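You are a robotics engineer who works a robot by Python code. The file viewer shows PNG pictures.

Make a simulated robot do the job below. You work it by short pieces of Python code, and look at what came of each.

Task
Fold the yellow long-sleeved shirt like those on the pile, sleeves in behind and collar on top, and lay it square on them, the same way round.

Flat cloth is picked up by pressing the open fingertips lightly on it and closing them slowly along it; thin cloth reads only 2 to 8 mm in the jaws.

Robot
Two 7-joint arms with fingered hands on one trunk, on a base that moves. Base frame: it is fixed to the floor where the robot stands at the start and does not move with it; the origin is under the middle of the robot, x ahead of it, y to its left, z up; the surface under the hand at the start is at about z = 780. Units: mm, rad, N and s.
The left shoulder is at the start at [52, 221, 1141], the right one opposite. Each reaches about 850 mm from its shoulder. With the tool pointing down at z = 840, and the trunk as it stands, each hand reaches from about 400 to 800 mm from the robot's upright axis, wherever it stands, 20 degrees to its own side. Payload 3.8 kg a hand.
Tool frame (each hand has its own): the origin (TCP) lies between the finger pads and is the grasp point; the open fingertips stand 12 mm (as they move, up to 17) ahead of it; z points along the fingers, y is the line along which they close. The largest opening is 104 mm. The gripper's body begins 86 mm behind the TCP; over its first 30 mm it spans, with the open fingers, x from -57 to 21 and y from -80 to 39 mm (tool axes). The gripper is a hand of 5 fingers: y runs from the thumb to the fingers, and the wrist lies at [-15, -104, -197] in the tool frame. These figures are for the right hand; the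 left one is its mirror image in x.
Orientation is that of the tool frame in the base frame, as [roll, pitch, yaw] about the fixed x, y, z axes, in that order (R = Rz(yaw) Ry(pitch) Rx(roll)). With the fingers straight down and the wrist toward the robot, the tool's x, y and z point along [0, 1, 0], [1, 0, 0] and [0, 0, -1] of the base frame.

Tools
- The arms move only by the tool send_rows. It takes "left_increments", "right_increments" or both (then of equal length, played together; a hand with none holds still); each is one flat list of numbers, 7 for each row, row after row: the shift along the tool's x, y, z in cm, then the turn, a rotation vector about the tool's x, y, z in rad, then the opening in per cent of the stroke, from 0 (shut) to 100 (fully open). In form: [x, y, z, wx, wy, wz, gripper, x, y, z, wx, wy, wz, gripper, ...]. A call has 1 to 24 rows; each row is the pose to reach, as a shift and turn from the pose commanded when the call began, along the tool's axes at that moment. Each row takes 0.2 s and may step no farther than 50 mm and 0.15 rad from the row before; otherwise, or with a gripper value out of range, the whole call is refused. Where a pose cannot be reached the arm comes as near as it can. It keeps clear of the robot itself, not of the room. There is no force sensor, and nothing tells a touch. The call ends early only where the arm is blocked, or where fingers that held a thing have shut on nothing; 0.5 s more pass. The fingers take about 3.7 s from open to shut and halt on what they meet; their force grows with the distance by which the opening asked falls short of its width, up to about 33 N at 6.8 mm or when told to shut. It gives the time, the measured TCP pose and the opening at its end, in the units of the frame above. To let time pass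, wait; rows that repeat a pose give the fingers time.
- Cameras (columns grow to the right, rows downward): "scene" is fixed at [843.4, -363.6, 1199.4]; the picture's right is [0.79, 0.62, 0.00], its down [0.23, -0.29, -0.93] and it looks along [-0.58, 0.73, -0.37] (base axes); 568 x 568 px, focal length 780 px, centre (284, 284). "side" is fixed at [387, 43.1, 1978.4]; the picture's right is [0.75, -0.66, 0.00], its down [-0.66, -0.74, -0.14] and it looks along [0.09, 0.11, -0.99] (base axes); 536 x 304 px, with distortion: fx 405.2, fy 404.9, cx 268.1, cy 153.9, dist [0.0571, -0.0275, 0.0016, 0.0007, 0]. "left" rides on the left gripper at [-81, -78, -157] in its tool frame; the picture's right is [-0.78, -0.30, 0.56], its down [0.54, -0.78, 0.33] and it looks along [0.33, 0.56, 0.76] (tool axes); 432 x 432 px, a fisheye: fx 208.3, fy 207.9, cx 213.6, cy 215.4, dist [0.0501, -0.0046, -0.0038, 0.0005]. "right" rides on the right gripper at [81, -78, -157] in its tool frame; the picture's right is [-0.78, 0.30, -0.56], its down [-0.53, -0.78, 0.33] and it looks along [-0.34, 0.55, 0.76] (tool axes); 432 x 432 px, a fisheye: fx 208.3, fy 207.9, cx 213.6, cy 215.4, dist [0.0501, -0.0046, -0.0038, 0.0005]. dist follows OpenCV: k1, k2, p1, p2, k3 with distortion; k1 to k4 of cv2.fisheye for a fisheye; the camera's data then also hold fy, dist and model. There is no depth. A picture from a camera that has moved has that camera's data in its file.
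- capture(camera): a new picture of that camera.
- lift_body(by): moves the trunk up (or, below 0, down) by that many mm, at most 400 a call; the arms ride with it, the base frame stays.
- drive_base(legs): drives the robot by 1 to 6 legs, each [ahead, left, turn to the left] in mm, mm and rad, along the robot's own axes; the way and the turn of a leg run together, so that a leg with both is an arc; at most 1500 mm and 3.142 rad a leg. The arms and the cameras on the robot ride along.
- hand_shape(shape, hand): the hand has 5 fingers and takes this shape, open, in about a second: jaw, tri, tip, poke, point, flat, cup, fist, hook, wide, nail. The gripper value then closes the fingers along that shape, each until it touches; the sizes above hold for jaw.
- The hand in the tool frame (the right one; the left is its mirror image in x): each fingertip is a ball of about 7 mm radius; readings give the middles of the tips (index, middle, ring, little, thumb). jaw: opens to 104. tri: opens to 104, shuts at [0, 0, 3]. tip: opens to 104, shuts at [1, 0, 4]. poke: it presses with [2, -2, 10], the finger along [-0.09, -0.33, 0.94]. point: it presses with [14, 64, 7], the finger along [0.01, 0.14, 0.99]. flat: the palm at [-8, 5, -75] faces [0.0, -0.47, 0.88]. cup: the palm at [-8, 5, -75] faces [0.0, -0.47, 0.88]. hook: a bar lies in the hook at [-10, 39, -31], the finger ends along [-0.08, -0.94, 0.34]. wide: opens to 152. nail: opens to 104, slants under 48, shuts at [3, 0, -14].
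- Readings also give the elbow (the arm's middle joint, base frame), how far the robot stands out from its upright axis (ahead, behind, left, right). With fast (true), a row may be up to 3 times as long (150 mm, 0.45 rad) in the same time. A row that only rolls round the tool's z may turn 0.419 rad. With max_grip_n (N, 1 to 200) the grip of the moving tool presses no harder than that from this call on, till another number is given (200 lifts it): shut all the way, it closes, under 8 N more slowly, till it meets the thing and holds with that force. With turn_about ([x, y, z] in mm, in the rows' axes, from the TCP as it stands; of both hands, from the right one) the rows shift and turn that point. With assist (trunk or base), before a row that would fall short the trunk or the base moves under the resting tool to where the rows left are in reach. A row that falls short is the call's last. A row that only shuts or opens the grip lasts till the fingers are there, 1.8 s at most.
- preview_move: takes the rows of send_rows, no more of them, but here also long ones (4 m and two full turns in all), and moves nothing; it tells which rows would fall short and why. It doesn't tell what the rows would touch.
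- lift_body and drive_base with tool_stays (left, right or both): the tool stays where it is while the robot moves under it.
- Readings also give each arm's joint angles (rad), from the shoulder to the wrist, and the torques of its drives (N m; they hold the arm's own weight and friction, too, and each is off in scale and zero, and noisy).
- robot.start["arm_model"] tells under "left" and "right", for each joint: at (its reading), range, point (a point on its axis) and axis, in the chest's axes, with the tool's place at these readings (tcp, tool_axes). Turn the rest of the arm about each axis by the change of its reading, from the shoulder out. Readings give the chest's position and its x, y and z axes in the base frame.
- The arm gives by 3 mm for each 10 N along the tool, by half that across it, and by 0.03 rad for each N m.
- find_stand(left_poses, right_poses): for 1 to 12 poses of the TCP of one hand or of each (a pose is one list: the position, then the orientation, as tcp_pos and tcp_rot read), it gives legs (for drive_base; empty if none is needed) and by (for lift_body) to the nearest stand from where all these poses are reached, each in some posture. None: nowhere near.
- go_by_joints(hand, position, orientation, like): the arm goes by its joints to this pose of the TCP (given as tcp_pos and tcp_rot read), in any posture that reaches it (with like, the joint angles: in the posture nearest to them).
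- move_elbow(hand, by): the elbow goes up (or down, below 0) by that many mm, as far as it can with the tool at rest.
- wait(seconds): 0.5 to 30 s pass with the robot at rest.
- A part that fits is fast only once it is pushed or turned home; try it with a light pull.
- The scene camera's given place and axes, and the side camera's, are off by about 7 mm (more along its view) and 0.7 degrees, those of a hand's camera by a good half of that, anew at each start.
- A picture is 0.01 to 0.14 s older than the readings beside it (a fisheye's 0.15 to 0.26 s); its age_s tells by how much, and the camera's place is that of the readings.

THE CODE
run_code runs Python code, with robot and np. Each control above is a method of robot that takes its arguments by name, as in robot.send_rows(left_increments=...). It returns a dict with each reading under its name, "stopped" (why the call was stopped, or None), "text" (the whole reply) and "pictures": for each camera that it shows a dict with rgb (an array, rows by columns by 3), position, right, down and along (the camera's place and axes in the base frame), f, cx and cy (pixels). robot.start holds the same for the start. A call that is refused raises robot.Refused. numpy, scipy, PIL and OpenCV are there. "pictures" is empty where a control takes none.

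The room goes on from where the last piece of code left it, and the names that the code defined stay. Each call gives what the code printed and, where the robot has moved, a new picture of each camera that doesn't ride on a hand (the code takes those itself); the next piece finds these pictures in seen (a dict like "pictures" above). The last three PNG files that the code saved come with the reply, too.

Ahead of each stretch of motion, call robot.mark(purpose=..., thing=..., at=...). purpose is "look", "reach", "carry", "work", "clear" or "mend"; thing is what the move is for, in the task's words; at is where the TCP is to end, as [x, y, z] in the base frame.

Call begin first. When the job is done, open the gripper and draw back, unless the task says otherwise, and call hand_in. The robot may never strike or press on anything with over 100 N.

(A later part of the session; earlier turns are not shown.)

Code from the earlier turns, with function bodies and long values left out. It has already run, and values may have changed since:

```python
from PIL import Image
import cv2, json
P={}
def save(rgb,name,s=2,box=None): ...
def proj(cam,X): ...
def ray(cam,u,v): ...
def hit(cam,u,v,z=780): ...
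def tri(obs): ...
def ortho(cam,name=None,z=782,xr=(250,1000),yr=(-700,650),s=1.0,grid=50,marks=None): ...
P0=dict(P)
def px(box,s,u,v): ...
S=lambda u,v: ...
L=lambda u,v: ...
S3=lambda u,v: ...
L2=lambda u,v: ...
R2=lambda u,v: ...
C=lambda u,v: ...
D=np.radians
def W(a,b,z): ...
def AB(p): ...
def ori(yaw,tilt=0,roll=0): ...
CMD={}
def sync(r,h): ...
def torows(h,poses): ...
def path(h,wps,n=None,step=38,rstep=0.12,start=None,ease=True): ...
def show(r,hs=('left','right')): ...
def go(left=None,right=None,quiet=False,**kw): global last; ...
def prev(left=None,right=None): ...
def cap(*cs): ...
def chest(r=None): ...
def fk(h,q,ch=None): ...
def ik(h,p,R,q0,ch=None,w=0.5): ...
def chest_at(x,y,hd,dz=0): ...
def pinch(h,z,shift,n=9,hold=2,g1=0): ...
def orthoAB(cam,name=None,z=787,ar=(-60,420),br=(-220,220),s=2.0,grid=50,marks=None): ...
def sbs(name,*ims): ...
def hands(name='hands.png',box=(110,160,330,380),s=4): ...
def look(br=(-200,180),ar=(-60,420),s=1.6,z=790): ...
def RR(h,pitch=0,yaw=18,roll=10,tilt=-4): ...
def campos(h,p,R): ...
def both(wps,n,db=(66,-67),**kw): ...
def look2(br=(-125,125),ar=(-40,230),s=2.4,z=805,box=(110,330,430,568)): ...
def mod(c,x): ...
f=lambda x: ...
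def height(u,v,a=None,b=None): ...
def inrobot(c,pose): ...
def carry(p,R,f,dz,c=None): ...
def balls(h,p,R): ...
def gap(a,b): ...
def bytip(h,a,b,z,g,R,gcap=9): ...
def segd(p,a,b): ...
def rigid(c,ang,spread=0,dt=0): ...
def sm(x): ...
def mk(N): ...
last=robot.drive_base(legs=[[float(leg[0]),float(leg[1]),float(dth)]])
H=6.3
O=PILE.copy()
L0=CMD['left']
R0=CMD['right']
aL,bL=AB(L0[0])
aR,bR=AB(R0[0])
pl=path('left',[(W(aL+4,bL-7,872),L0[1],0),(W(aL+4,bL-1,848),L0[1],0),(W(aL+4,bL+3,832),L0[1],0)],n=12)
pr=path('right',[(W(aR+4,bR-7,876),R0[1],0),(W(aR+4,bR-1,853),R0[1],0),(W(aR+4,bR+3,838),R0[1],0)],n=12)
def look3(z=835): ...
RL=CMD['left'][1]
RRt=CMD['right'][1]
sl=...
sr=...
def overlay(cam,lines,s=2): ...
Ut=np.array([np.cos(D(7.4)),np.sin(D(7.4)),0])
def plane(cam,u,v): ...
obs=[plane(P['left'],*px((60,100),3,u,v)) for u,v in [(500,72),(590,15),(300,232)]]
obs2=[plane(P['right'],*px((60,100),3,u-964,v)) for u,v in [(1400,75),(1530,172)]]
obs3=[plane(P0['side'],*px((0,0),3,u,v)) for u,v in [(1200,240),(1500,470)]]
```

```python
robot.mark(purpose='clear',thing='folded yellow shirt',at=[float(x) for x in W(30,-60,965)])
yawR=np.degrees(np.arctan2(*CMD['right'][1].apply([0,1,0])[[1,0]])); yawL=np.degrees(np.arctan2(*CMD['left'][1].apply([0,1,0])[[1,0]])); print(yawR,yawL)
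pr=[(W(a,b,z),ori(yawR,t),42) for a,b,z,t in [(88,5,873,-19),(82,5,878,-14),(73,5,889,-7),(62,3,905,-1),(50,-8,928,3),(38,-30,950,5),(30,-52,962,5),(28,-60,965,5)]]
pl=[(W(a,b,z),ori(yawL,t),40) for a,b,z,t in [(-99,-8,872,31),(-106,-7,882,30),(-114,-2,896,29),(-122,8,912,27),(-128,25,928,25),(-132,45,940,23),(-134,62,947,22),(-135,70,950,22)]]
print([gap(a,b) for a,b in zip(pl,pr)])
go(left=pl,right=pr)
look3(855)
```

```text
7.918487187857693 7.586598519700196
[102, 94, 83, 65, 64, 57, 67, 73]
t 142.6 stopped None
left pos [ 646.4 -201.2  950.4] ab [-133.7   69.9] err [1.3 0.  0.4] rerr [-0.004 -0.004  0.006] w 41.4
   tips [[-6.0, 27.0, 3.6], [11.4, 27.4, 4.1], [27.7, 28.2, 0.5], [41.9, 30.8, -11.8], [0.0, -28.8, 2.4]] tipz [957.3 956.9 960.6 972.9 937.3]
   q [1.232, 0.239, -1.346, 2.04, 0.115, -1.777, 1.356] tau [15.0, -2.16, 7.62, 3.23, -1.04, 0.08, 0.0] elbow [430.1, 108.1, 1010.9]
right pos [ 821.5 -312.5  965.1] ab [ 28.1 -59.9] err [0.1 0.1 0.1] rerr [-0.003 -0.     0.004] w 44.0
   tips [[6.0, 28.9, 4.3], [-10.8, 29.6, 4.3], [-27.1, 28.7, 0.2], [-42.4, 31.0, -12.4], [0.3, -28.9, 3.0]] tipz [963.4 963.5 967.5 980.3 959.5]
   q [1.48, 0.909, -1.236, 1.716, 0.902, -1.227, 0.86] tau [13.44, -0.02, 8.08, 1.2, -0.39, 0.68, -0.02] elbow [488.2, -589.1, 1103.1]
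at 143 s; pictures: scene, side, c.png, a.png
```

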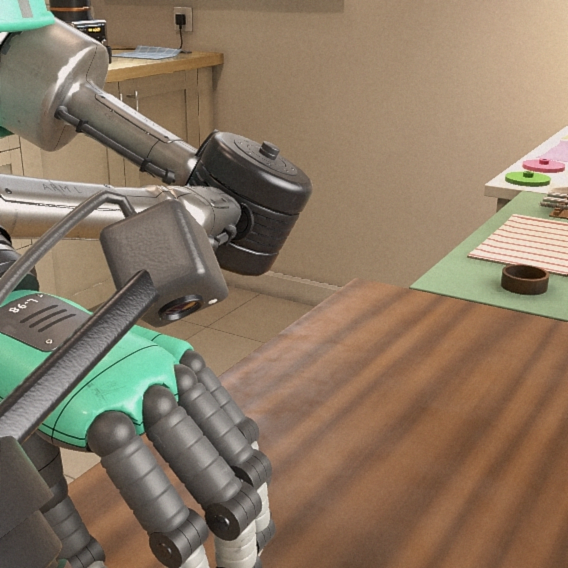

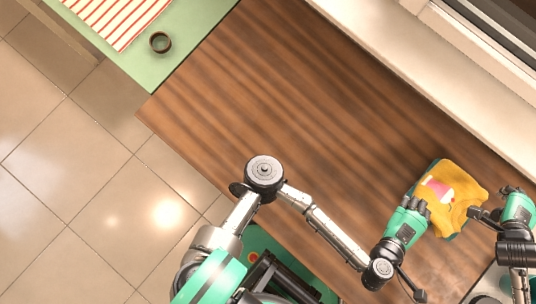

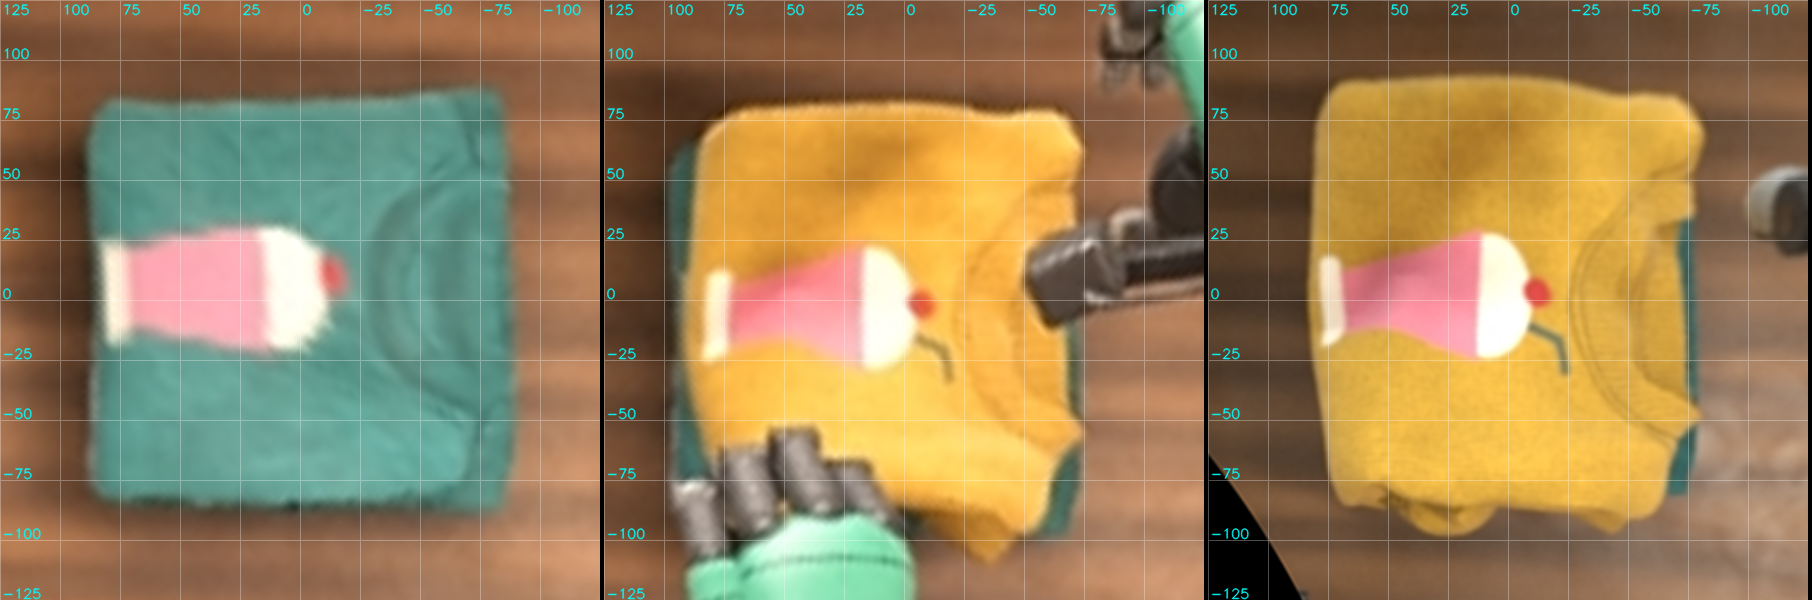

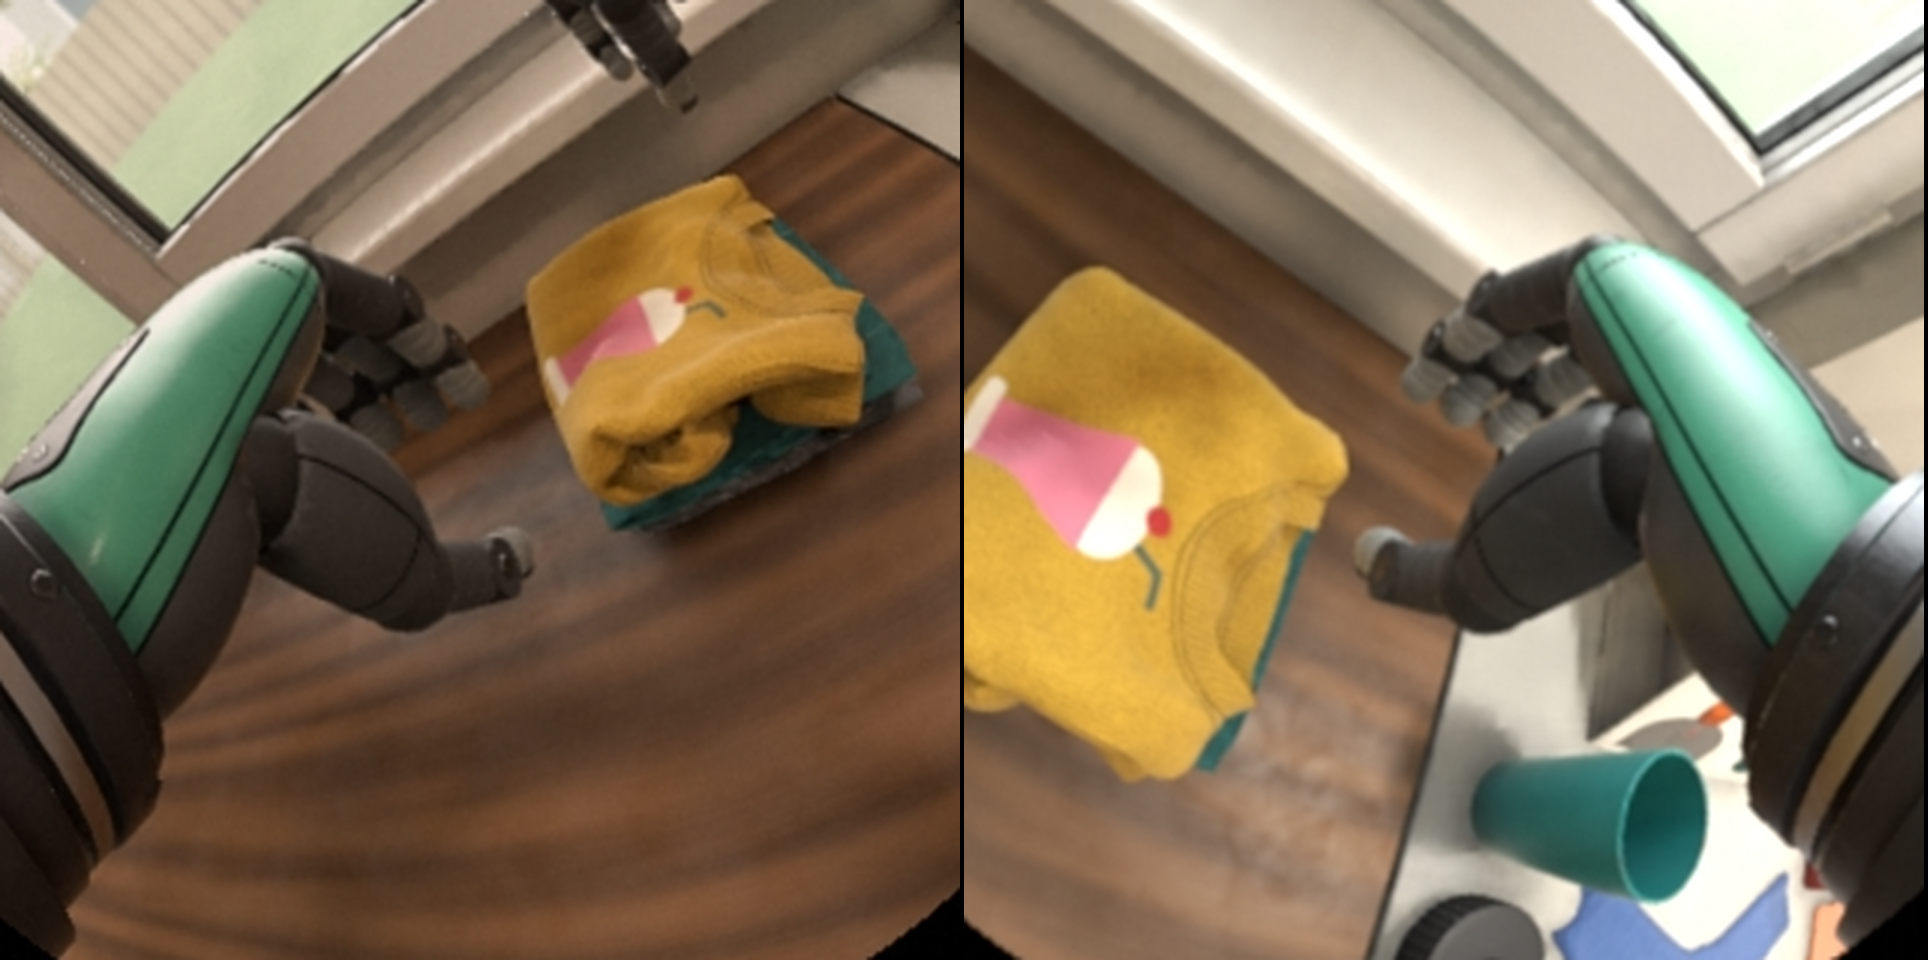

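```python
Lh=lambda u,v:(P['left'],)+px((60,100),3,u,v)
Rh=lambda u,v:(P['right'],)+px((60,100),3,u-964,v)
def So(u,v,z=855):
    X=W(125-v/2.4,125-(u-604)/2.4,z); return (P['side'],)+tuple(proj(P['side'],X))
for nm,o in [('cherry',[Lh(684,295),Rh(1159,523),So(921,304)]),('straw end',[Lh(722,315),Rh(1150,607),So(948,380)]),('collar near tip',[Lh(864,296),Rh(1255,706),So(1082,435)]),('collar far tip',[Lh(774,217),Rh(1320,526)]),('far shoulder',[Lh(736,177),Rh(1335,440),So(1064,115)]),('far fold corner',[Lh(530,283),Rh(1095,268),So(722,118)]),('print base',[Lh(555,377),Rh(985,400),So(716,316)]),('cream far',[Lh(640,298),Rh(1140,447),So(865,247)]),('teal near right',[Lh(918,373),Rh(1212,770),So(1064,532)]),('near shoulder',[Lh(860,345),Rh(1185,772),So(1040,515)]),('hem near corner',[Lh(860,422),Rh(1130,780),So(990,560)])]:
    X,e=tri(o); print(nm,AB(X),round(X[2]),[float(x) for x in e])
save(P['left']['rgb'],'a.png',7,(220,140,385,290)); save(P['side']['rgb'],'b.png',9,(390,145,500,255))
```

```text
cherry [  1.9 -10.2] 851 [0.8, 2.8, 2.8]
straw end [-31.  -21.2] 854 [1.0, 3.1, 3.1]
collar near tip [-47.9 -86.4] 830 [0.6, 3.5, 3.0]
collar far tip [ 47.9 -84.5] 829 [3.2, 3.2]
far shoulder [ 86.4 -75.1] 841 [4.4, 3.7, 4.1]
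far fold corner [78.2 72.2] 864 [4.1, 3.7, 7.6]
print base [ 2.1 75.8] 851 [1.4, 5.9, 7.0]
cream far [27.7 12.1] 847 [0.8, 3.0, 2.9]
teal near right [-83.2 -88.8] 802 [0.4, 2.9, 2.7]
near shoulder [-85.8 -63.5] 846 [1.3, 2.4, 3.6]
hem near corner [-99.9 -49.9] 819 [1.0, 2.9, 1.9]
at 143 s; pictures: a.png, b.png
```

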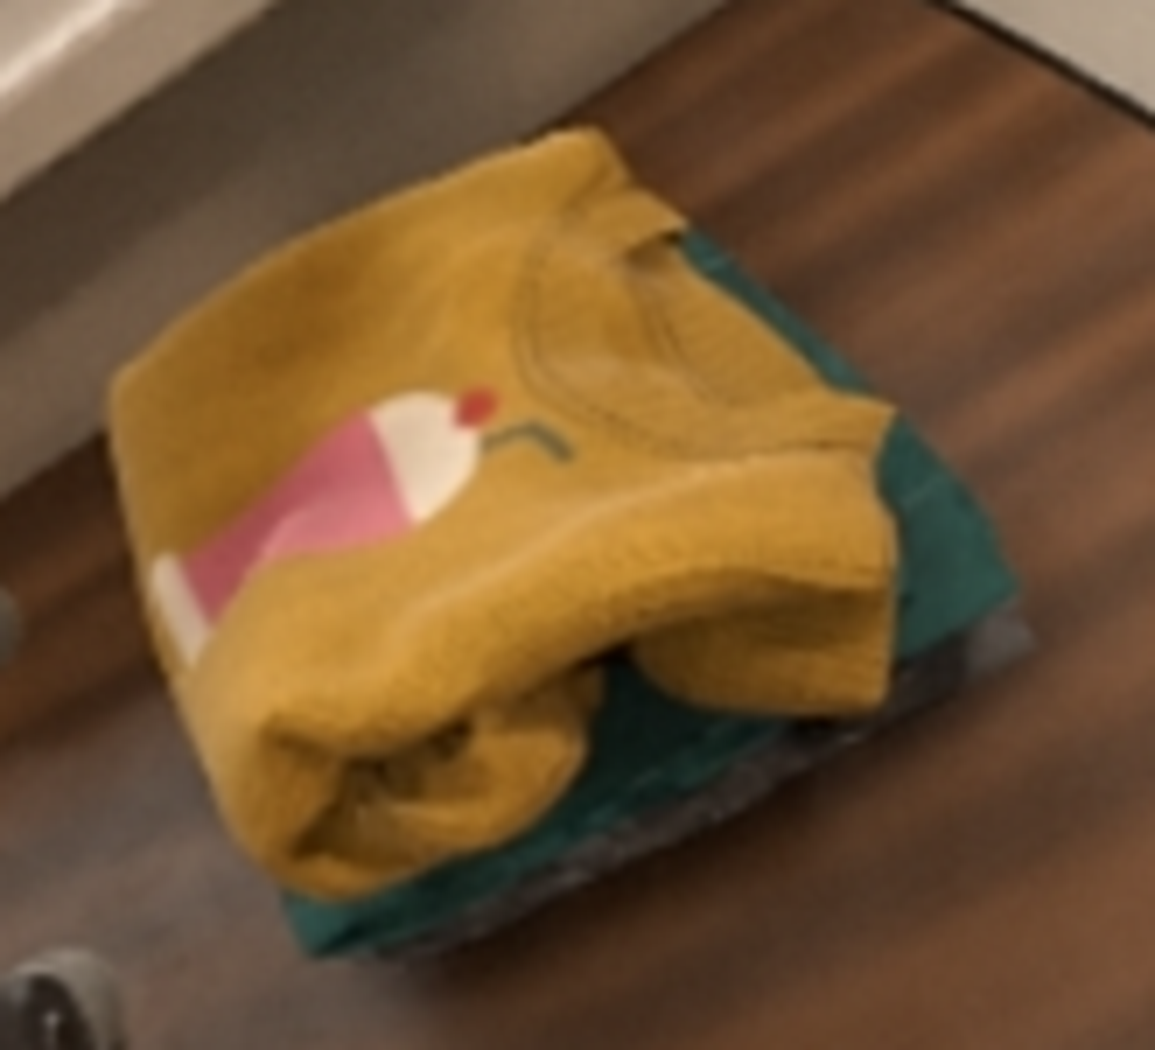

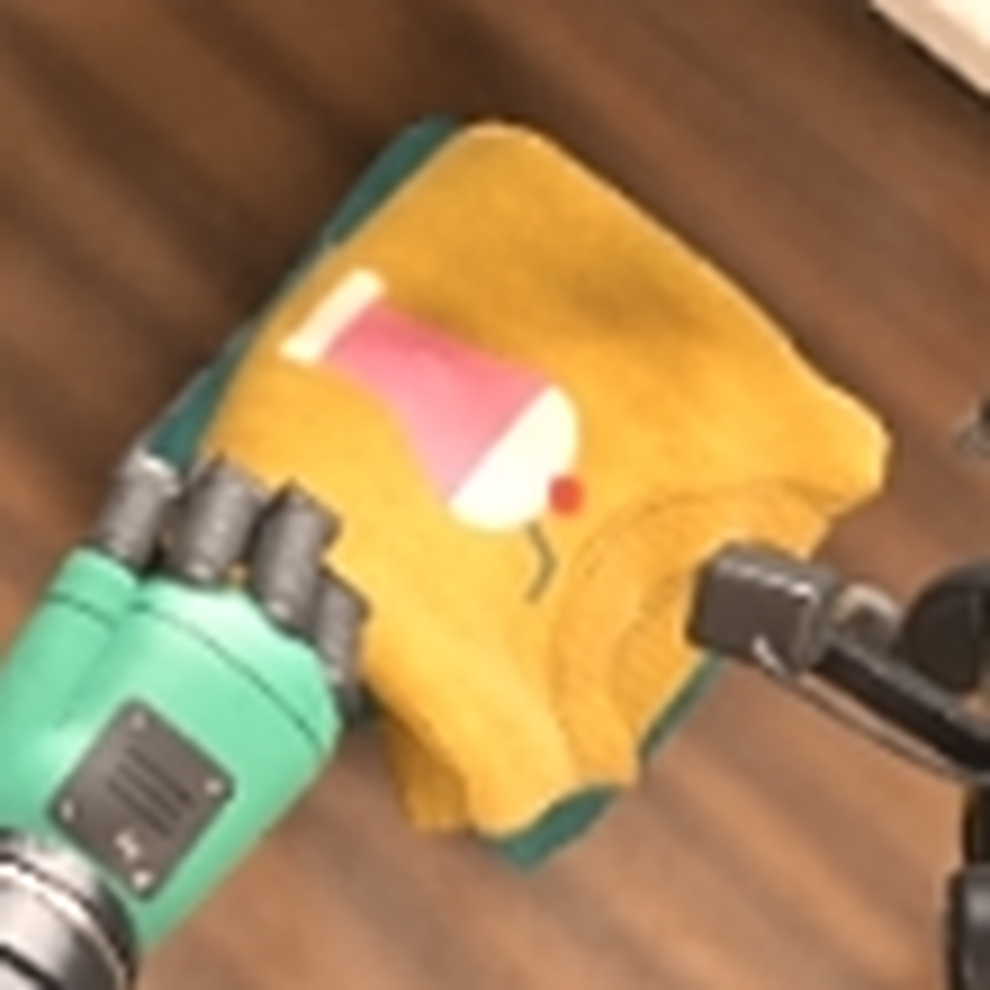

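```python
robot.mark(purpose='work',thing='folded yellow shirt (press flat)',at=[float(x) for x in W(-5,25,800)])
last=robot.hand_shape(shape='flat',hand='left')
CMD['left'][2]=100
show(last,('left',))
PALM=np.array([8,5,-75.])
def palm(a,b,z,t=26):
    R=ori(H,t); return (W(a,b,z)-R.apply(PALM),R,100)
p,R,_=palm(-42,22,900)
print(AB(p),p[2],[(*AB(x).tolist(),round(float(x[2]),1)) for x in p+R.apply(np.array(last['left_fingertips']))],'cam',campos('left',p,R),'wrist',p+R.apply([15,-104,-197]))
```

```text
t 143.5 stopped None
left pos [ 646.6 -201.3  950.4] ab [-133.5   69.8] err [ 1.5 -0.1  0.4] rerr [-0.004 -0.002  0.006] w 95.9
   tips [[-11.6, 91.0, -18.0], [12.2, 99.4, -13.4], [33.2, 89.5, -15.8], [53.7, 71.4, -32.2], [-46.6, 54.0, -46.4]] tipz [1001.5 1000.4  998.9 1007.2 1013.8]
   q [1.234, 0.237, -1.347, 2.039, 0.113, -1.777, 1.356] tau [14.59, -1.87, 7.52, 3.7, -1.27, 0.18, 0.09] elbow [430.1, 108.1, 1010.9]
[-13.6  14. ] 830.3985907936171 [(60.3, 2.4, 886.5), (69.8, 26.2, 886.0), (59.9, 47.2, 883.8), (36.4, 67.7, 890.6), (14.6, -32.6, 895.8)] cam [ 642.72709311 -339.33495153  937.31630661] wrist [ 591.53612617 -248.40321622  961.87041865]
at 144 s; pictures: scene, side
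```

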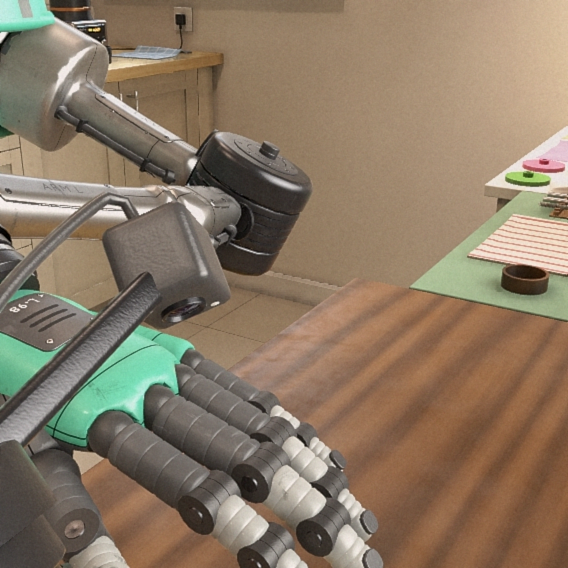

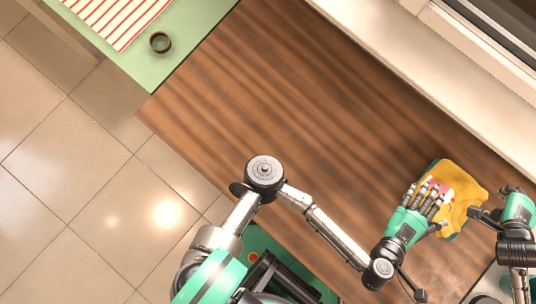

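```python
pl=path('left',[palm(-70,45,965,26),palm(-40,22,908,30)],n=10)
pr=path('right',[(W(-30,-150,985),ori(yawR,5),70),(W(-140,-215,995),ori(yawR,5),100)],n=10)
print([gap(a,b) for a,b in zip(pl,pr)])
go(left=pl,right=pr)
cap('left','right','side')
sbs('a.png',overlay(P['left'],[]),overlay(P['right'],[]))
```

```text
[77, 82, 91, 88, 88, 99, 105, 111, 116, 121]
t 146.0 stopped None
left pos [ 778.8 -243.7  840.3] ab [-6.8 13.1] err [ 0.1 -0.9 -0.2] rerr [ 0.004 -0.002 -0.   ] w 0.0
   tips [[-11.6, 95.9, -23.3], [9.3, 106.2, -19.7], [33.0, 97.3, -24.1], [53.6, 72.6, -32.8], [-40.2, 55.6, -46.6]] tipz [908.2 910.1 909.5 904.7 908.4]
   q [1.187, 0.009, -1.497, 1.34, -0.127, -1.265, 1.504] tau [17.0, -3.7, 7.26, 4.57, -1.17, 0.04, 0.09] elbow [434.9, 40.0, 993.9]
right pos [ 671.7 -484.2  994.4] ab [-139.6 -214.2] err [ 0.3  0.9 -0.6] rerr [-0.003 -0.004  0.002] w 103.6
   tips [[5.9, 57.8, 2.6], [-11.1, 59.3, 4.2], [-28.3, 60.4, 0.3], [-41.5, 52.9, -16.5], [0.3, -59.4, 2.0]] tipz [ 997.   995.6  999.7 1015.8  987. ]
   q [1.382, 1.763, -1.126, 2.276, 1.251, -1.011, 0.686] tau [5.03, 2.81, 7.84, -0.74, -0.33, 0.81, 0.0] elbow [284.0, -704.0, 1163.1]
at 146 s; pictures: scene, side, a.png
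```

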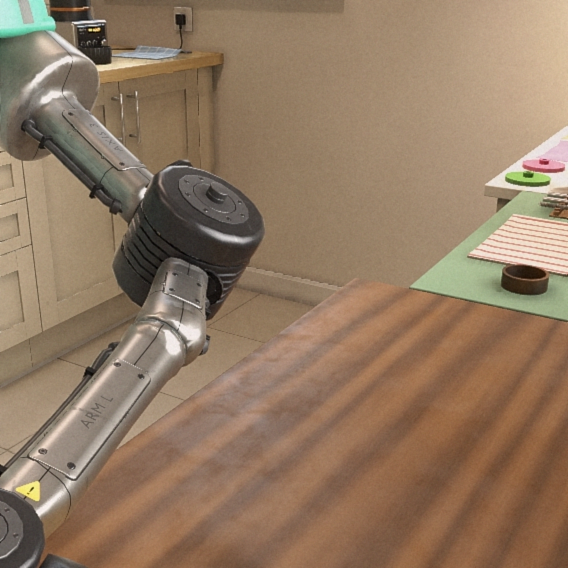

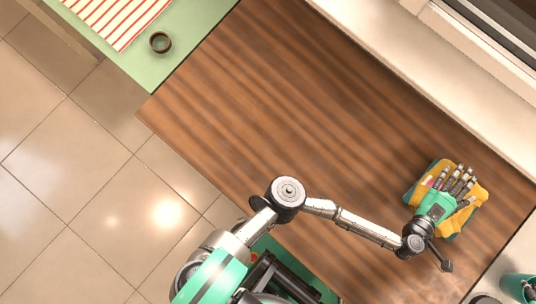

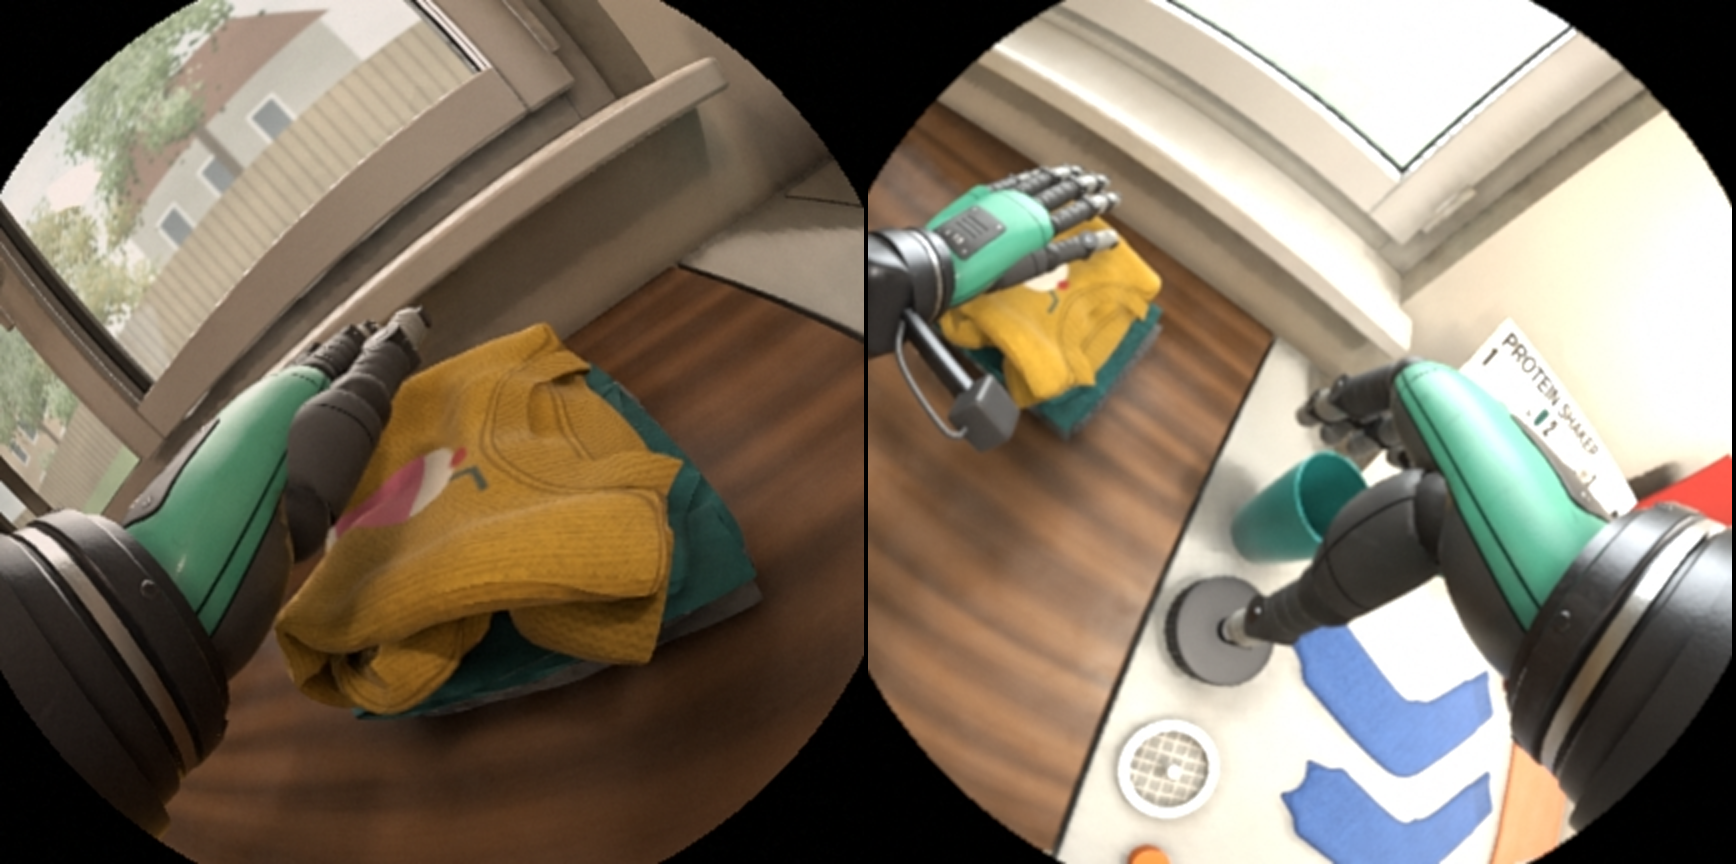

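```python
go(left=path('left',[palm(-30,26,890,28),palm(-30,26,866,28)],n=7))
for z in (859,853,848,844):
    e=np.array(last['left_tcp_pos'])[2]-CMD['left'][0][2]
    if e>3: break
    z0=(CMD['left'][0]+CMD['left'][1].apply(PALM))[2]
    go(left=[palm(-30,26,(z+z0)/2,28),palm(-30,26,z,28)])
cap('left','right','side')
sbs('a.png',overlay(P['left'],[]),overlay(P['right'],[]))
```

```text
t 147.9 stopped None
left pos [ 786.9 -238.6  797.3] ab [ 1.8 17.3] err [ 1.1 -0.6 -0.1] rerr [-0.005 -0.002 -0.   ] w 0.0
   tips [[-11.6, 95.9, -23.3], [9.3, 106.2, -19.7], [33.5, 98.3, -24.3], [53.6, 72.6, -32.8], [-40.1, 56.9, -47.0]] tipz [863.3 864.9 865.2 860.5 865.7]
   q [1.134, -0.019, -1.51, 1.215, -0.161, -1.169, 1.539] tau [16.18, -4.22, 6.15, 4.41, -0.96, -0.01, 0.03] elbow [428.2, 29.8, 982.1]
t 148.9 stopped None
left pos [ 786.1 -239.3  791. ] ab [ 0.9 16.7] err [ 0.3 -1.3  0.6] rerr [-0.005 -0.002 -0.   ] w 0.0
   tips [[-11.6, 95.9, -23.3], [9.3, 106.2, -19.7], [32.8, 98.8, -24.5], [54.4, 74.7, -33.9], [-40.6, 56.7, -46.2]] tipz [857.  858.6 859.3 856.1 858.6]
   q [1.126, -0.026, -1.515, 1.199, -0.173, -1.161, 1.548] tau [15.59, -3.85, 5.62, 4.1, -0.62, -0.07, 0.03] elbow [426.1, 27.9, 980.0]
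t 149.9 stopped None
left pos [ 786.4 -239.5  786.5] ab [ 1.2 16.5] err [ 0.6 -1.5  2.1] rerr [-0.007 -0.004  0.002] w 0.0
   tips [[-11.6, 95.9, -23.3], [9.3, 106.2, -19.7], [33.2, 96.8, -24.1], [54.9, 74.0, -35.4], [-40.2, 57.0, -46.8]] tipz [852.6 854.3 853.7 852.7 854.9]
   q [1.119, -0.031, -1.518, 1.182, -0.183, -1.15, 1.555] tau [13.78, -3.25, 4.89, 3.7, -0.17, 0.03, 0.06] elbow [424.9, 26.0, 978.1]
t 150.9 stopped None
left pos [ 786.3 -239.9  783. ] ab [ 1.1 16.1] err [ 0.5 -1.9  3.6] rerr [-0.008 -0.003  0.001] w 0.0
   tips [[-11.5, 95.7, -25.3], [10.7, 105.9, -19.1], [33.0, 98.8, -23.6], [54.7, 76.5, -37.4], [-40.2, 57.0, -46.8]] tipz [850.9 850.2 850.8 852.2 851.4]
   q [1.131, -0.035, -1.543, 1.169, -0.175, -1.145, 1.58] tau [12.72, -2.36, 4.37, 2.81, 0.25, 0.03, 0.01] elbow [426.0, 25.0, 980.1]
at 151 s; pictures: scene, side, a.png
```

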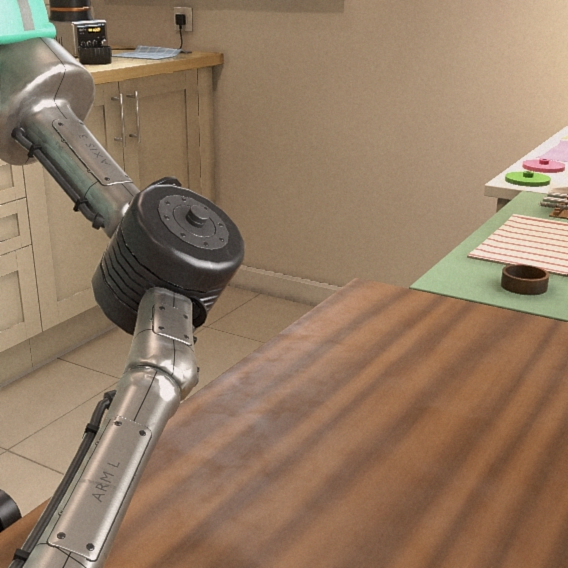

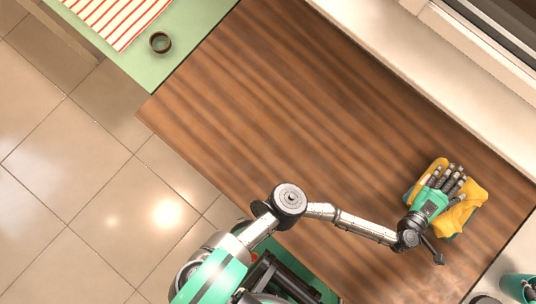

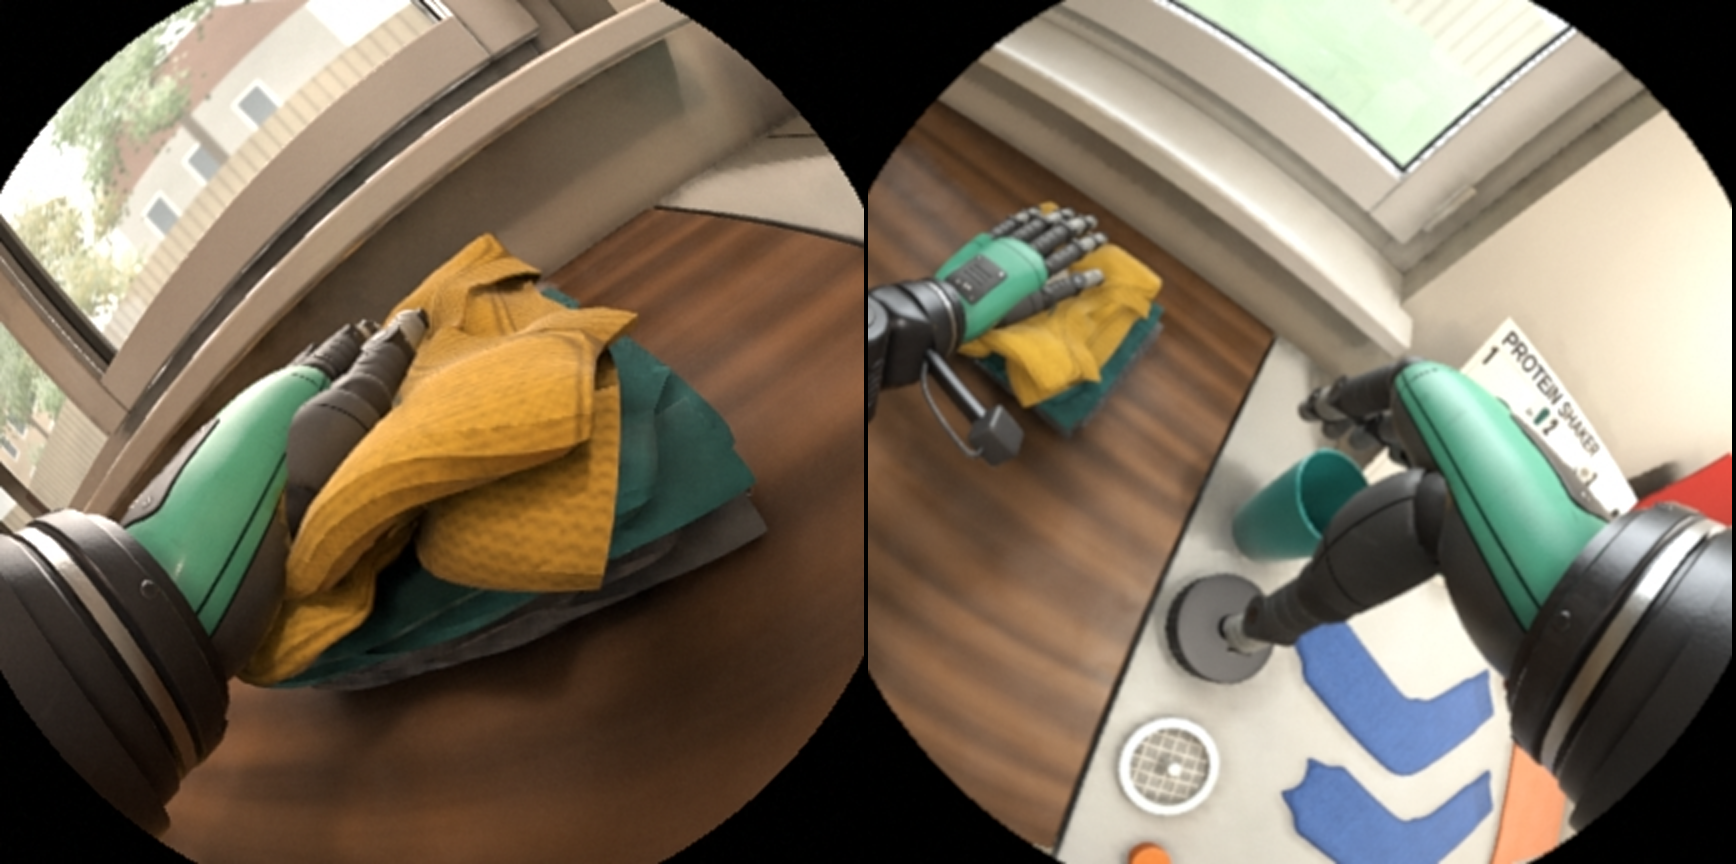

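```python
robot.mark(purpose='clear',thing='folded yellow shirt',at=[float(x) for x in palm(-215,95,1000,22)[0]])
go(left=path('left',[palm(-30,26,868,28),palm(-34,26,905,28),palm(-100,55,965,26),palm(-215,95,1000,22)],n=14))
cap('left','right','side')
sbs('a.png',overlay(P['left'],[]),overlay(P['right'],[]))
save(P['side']['rgb'],'b.png',9,(390,145,500,255))
sbs('c.png',orthoAB(P0['side'],s=2.4,br=(-125,125),ar=(-125,125),z=812,grid=25),orthoAB(P['side'],s=2.4,br=(-125,125),ar=(-125,125),z=842,grid=25),orthoAB(P['left'],s=2.4,br=(-125,125),ar=(-125,125),z=848,grid=25))
```

```text
t 154.7 stopped None
left pos [ 587.4 -190.2  928.2] ab [-191.2   87.3] err [ 0.3  0.3 -0.4] rerr [-0.004 -0.001  0.003] w 0.0
   tips [[-12.7, 95.7, -24.1], [11.3, 106.4, -19.3], [33.0, 98.8, -23.6], [54.9, 75.1, -36.2], [-41.0, 56.0, -46.5]] tipz [986.7 986.3 987.4 990.1 992.4]
   q [1.159, 0.314, -1.426, 2.236, 0.033, -1.866, 1.41] tau [12.84, -2.28, 7.06, 3.58, -1.08, 0.05, 0.01] elbow [411.8, 126.2, 991.8]
at 155 s; pictures: scene, side, a.png, b.png, c.png
```

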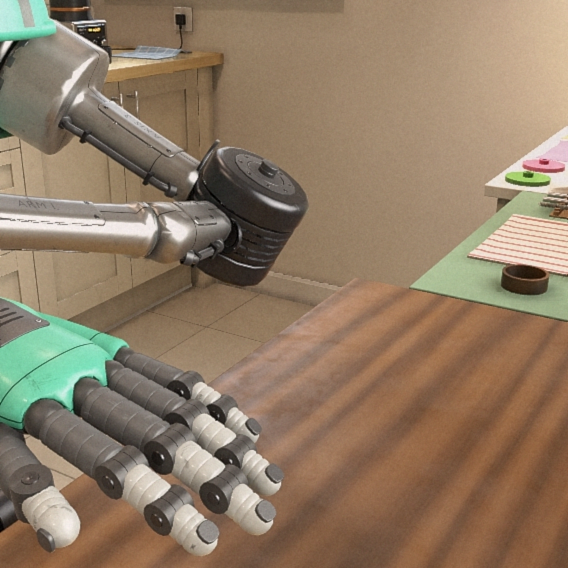

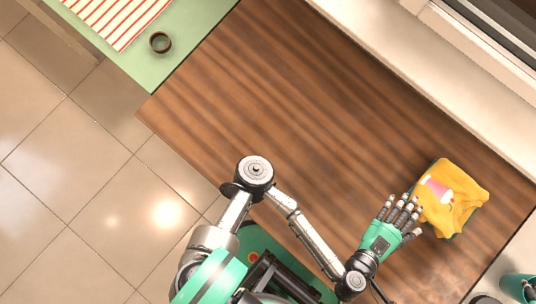

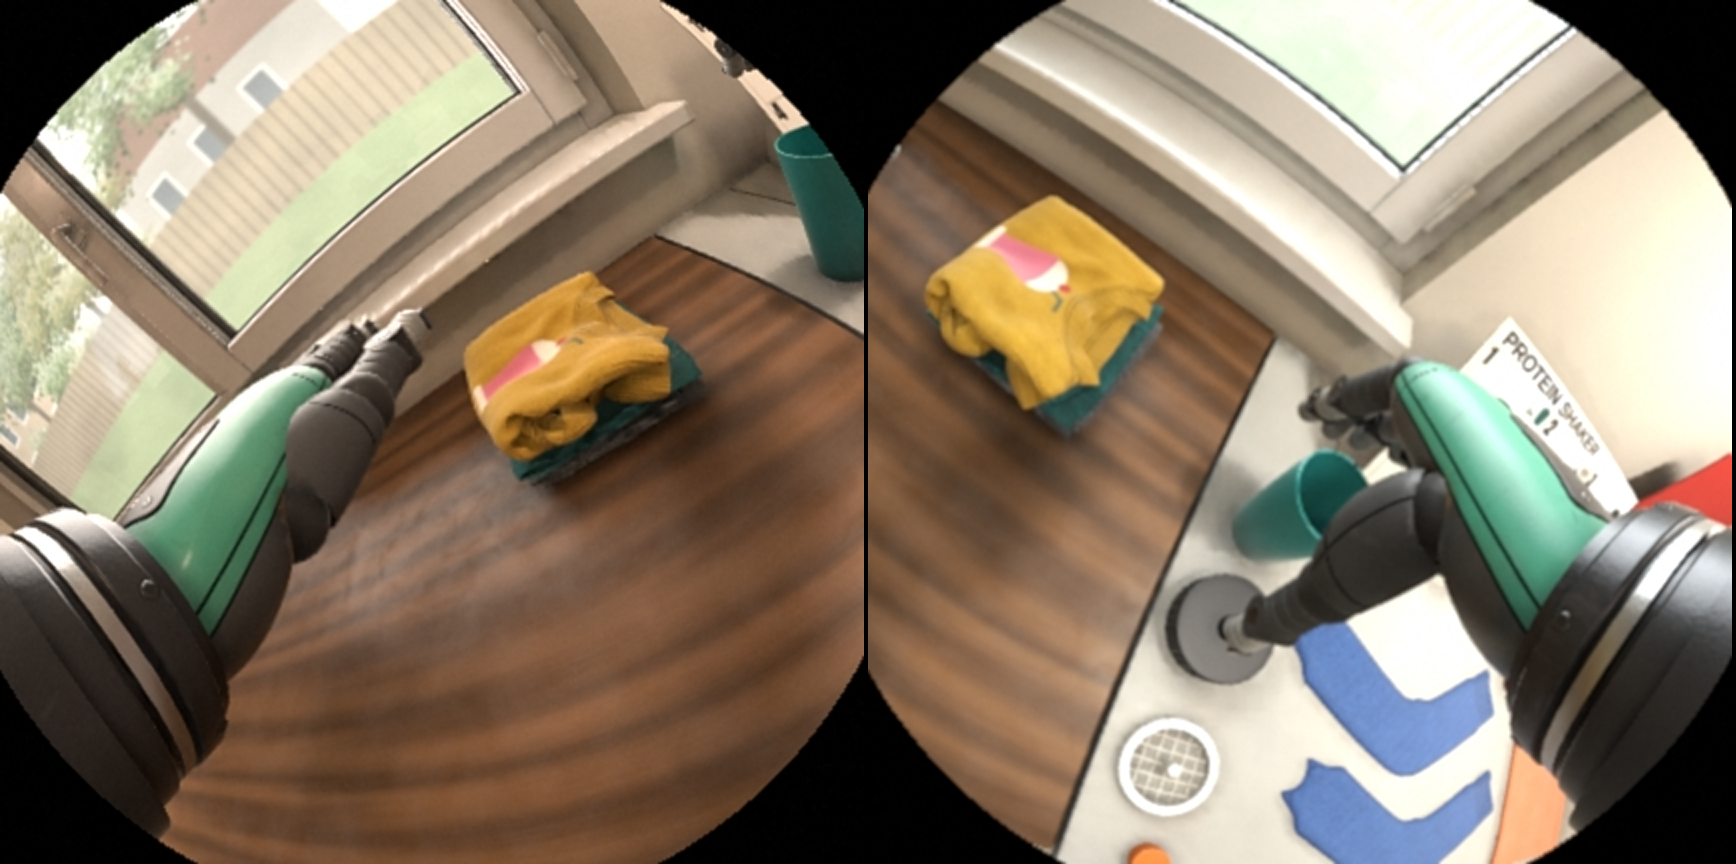

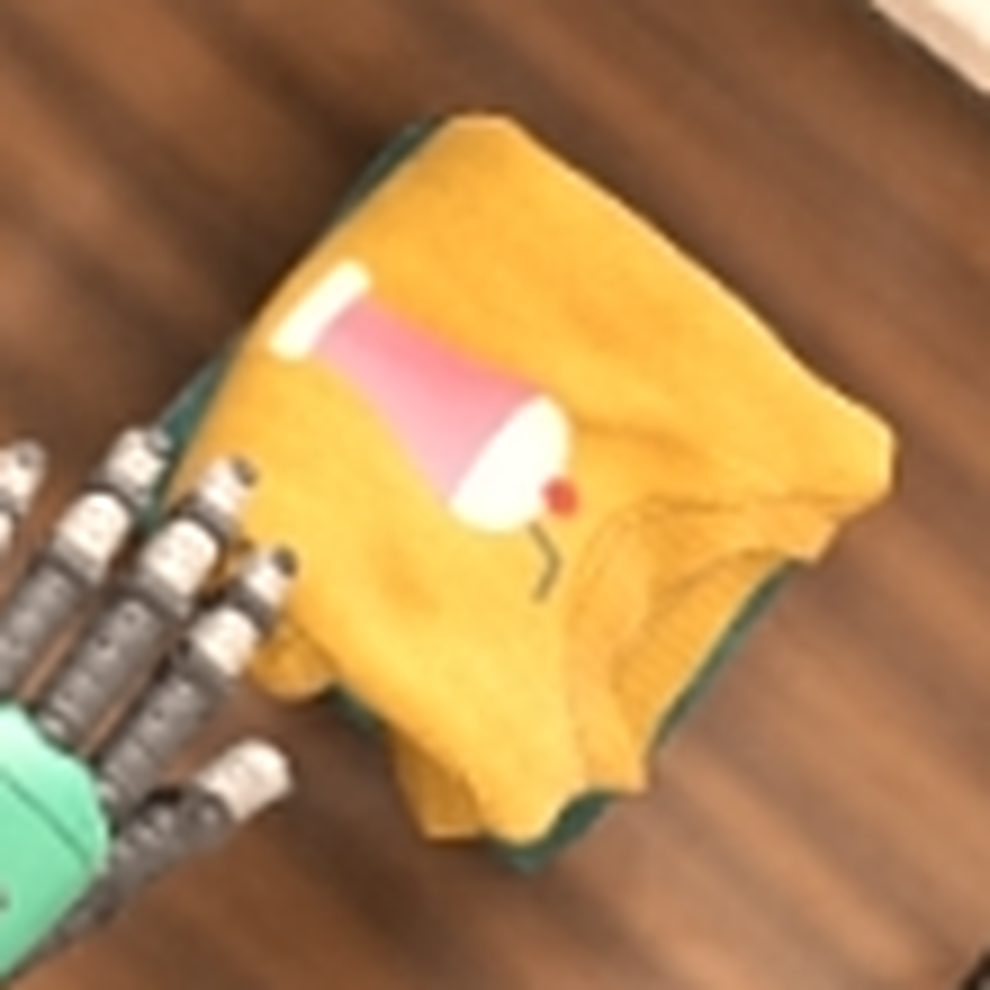

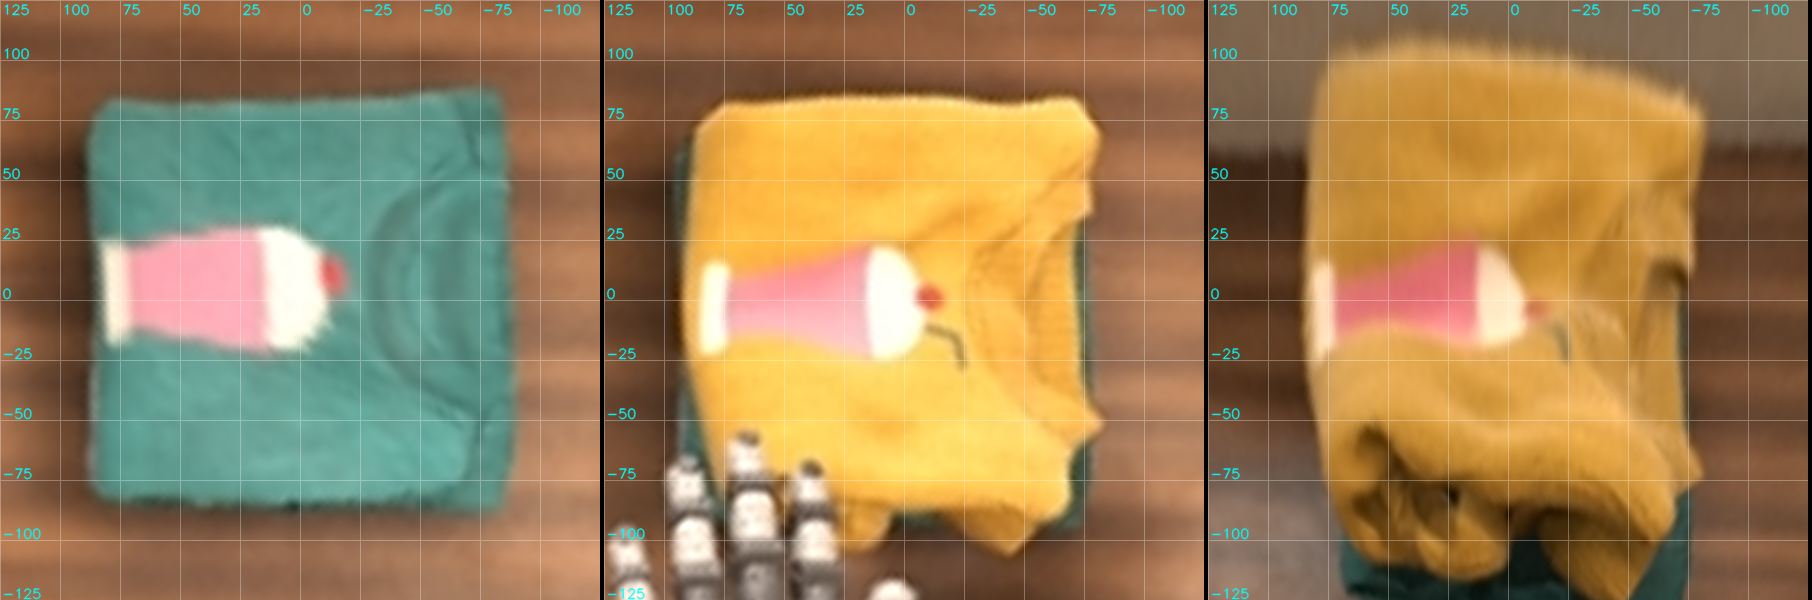

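```python
robot.mark(purpose='clear',thing='folded yellow shirt',at=[float(x) for x in CMD['left'][0]])
last=robot.hand_shape(shape='jaw',hand='left')
import time; time.sleep(1.5)
r=robot.capture(camera='side'); P['side']=r['pictures']['side']; cap('left','right')
print(r.get('left_width'),r.get('right_width'),r.get('left_shape'),r.get('left_tcp_pos'),r.get('right_tcp_pos'))
save(P['side']['rgb'],'b.png',9,(390,145,500,255))
big=lambda c,box,s:np.array(Image.fromarray(P[c]['rgb'].astype(np.uint8)).crop(box).resize(((box[2]-box[0])*s,(box[3]-box[1])*s),Image.LANCZOS))
sbs('a.png',big('left',(220,115,370,260),6),big('right',(15,85,165,230),6))
sbs('c.png',cv2.resize(P0['side']['rgb'],None,fx=1.7,fy=1.7),cv2.resize(P['side']['rgb'],None,fx=1.7,fy=1.7))
```

```text
None None None None None
at 156 s; pictures: scene, side, b.png, a.png, c.png
```

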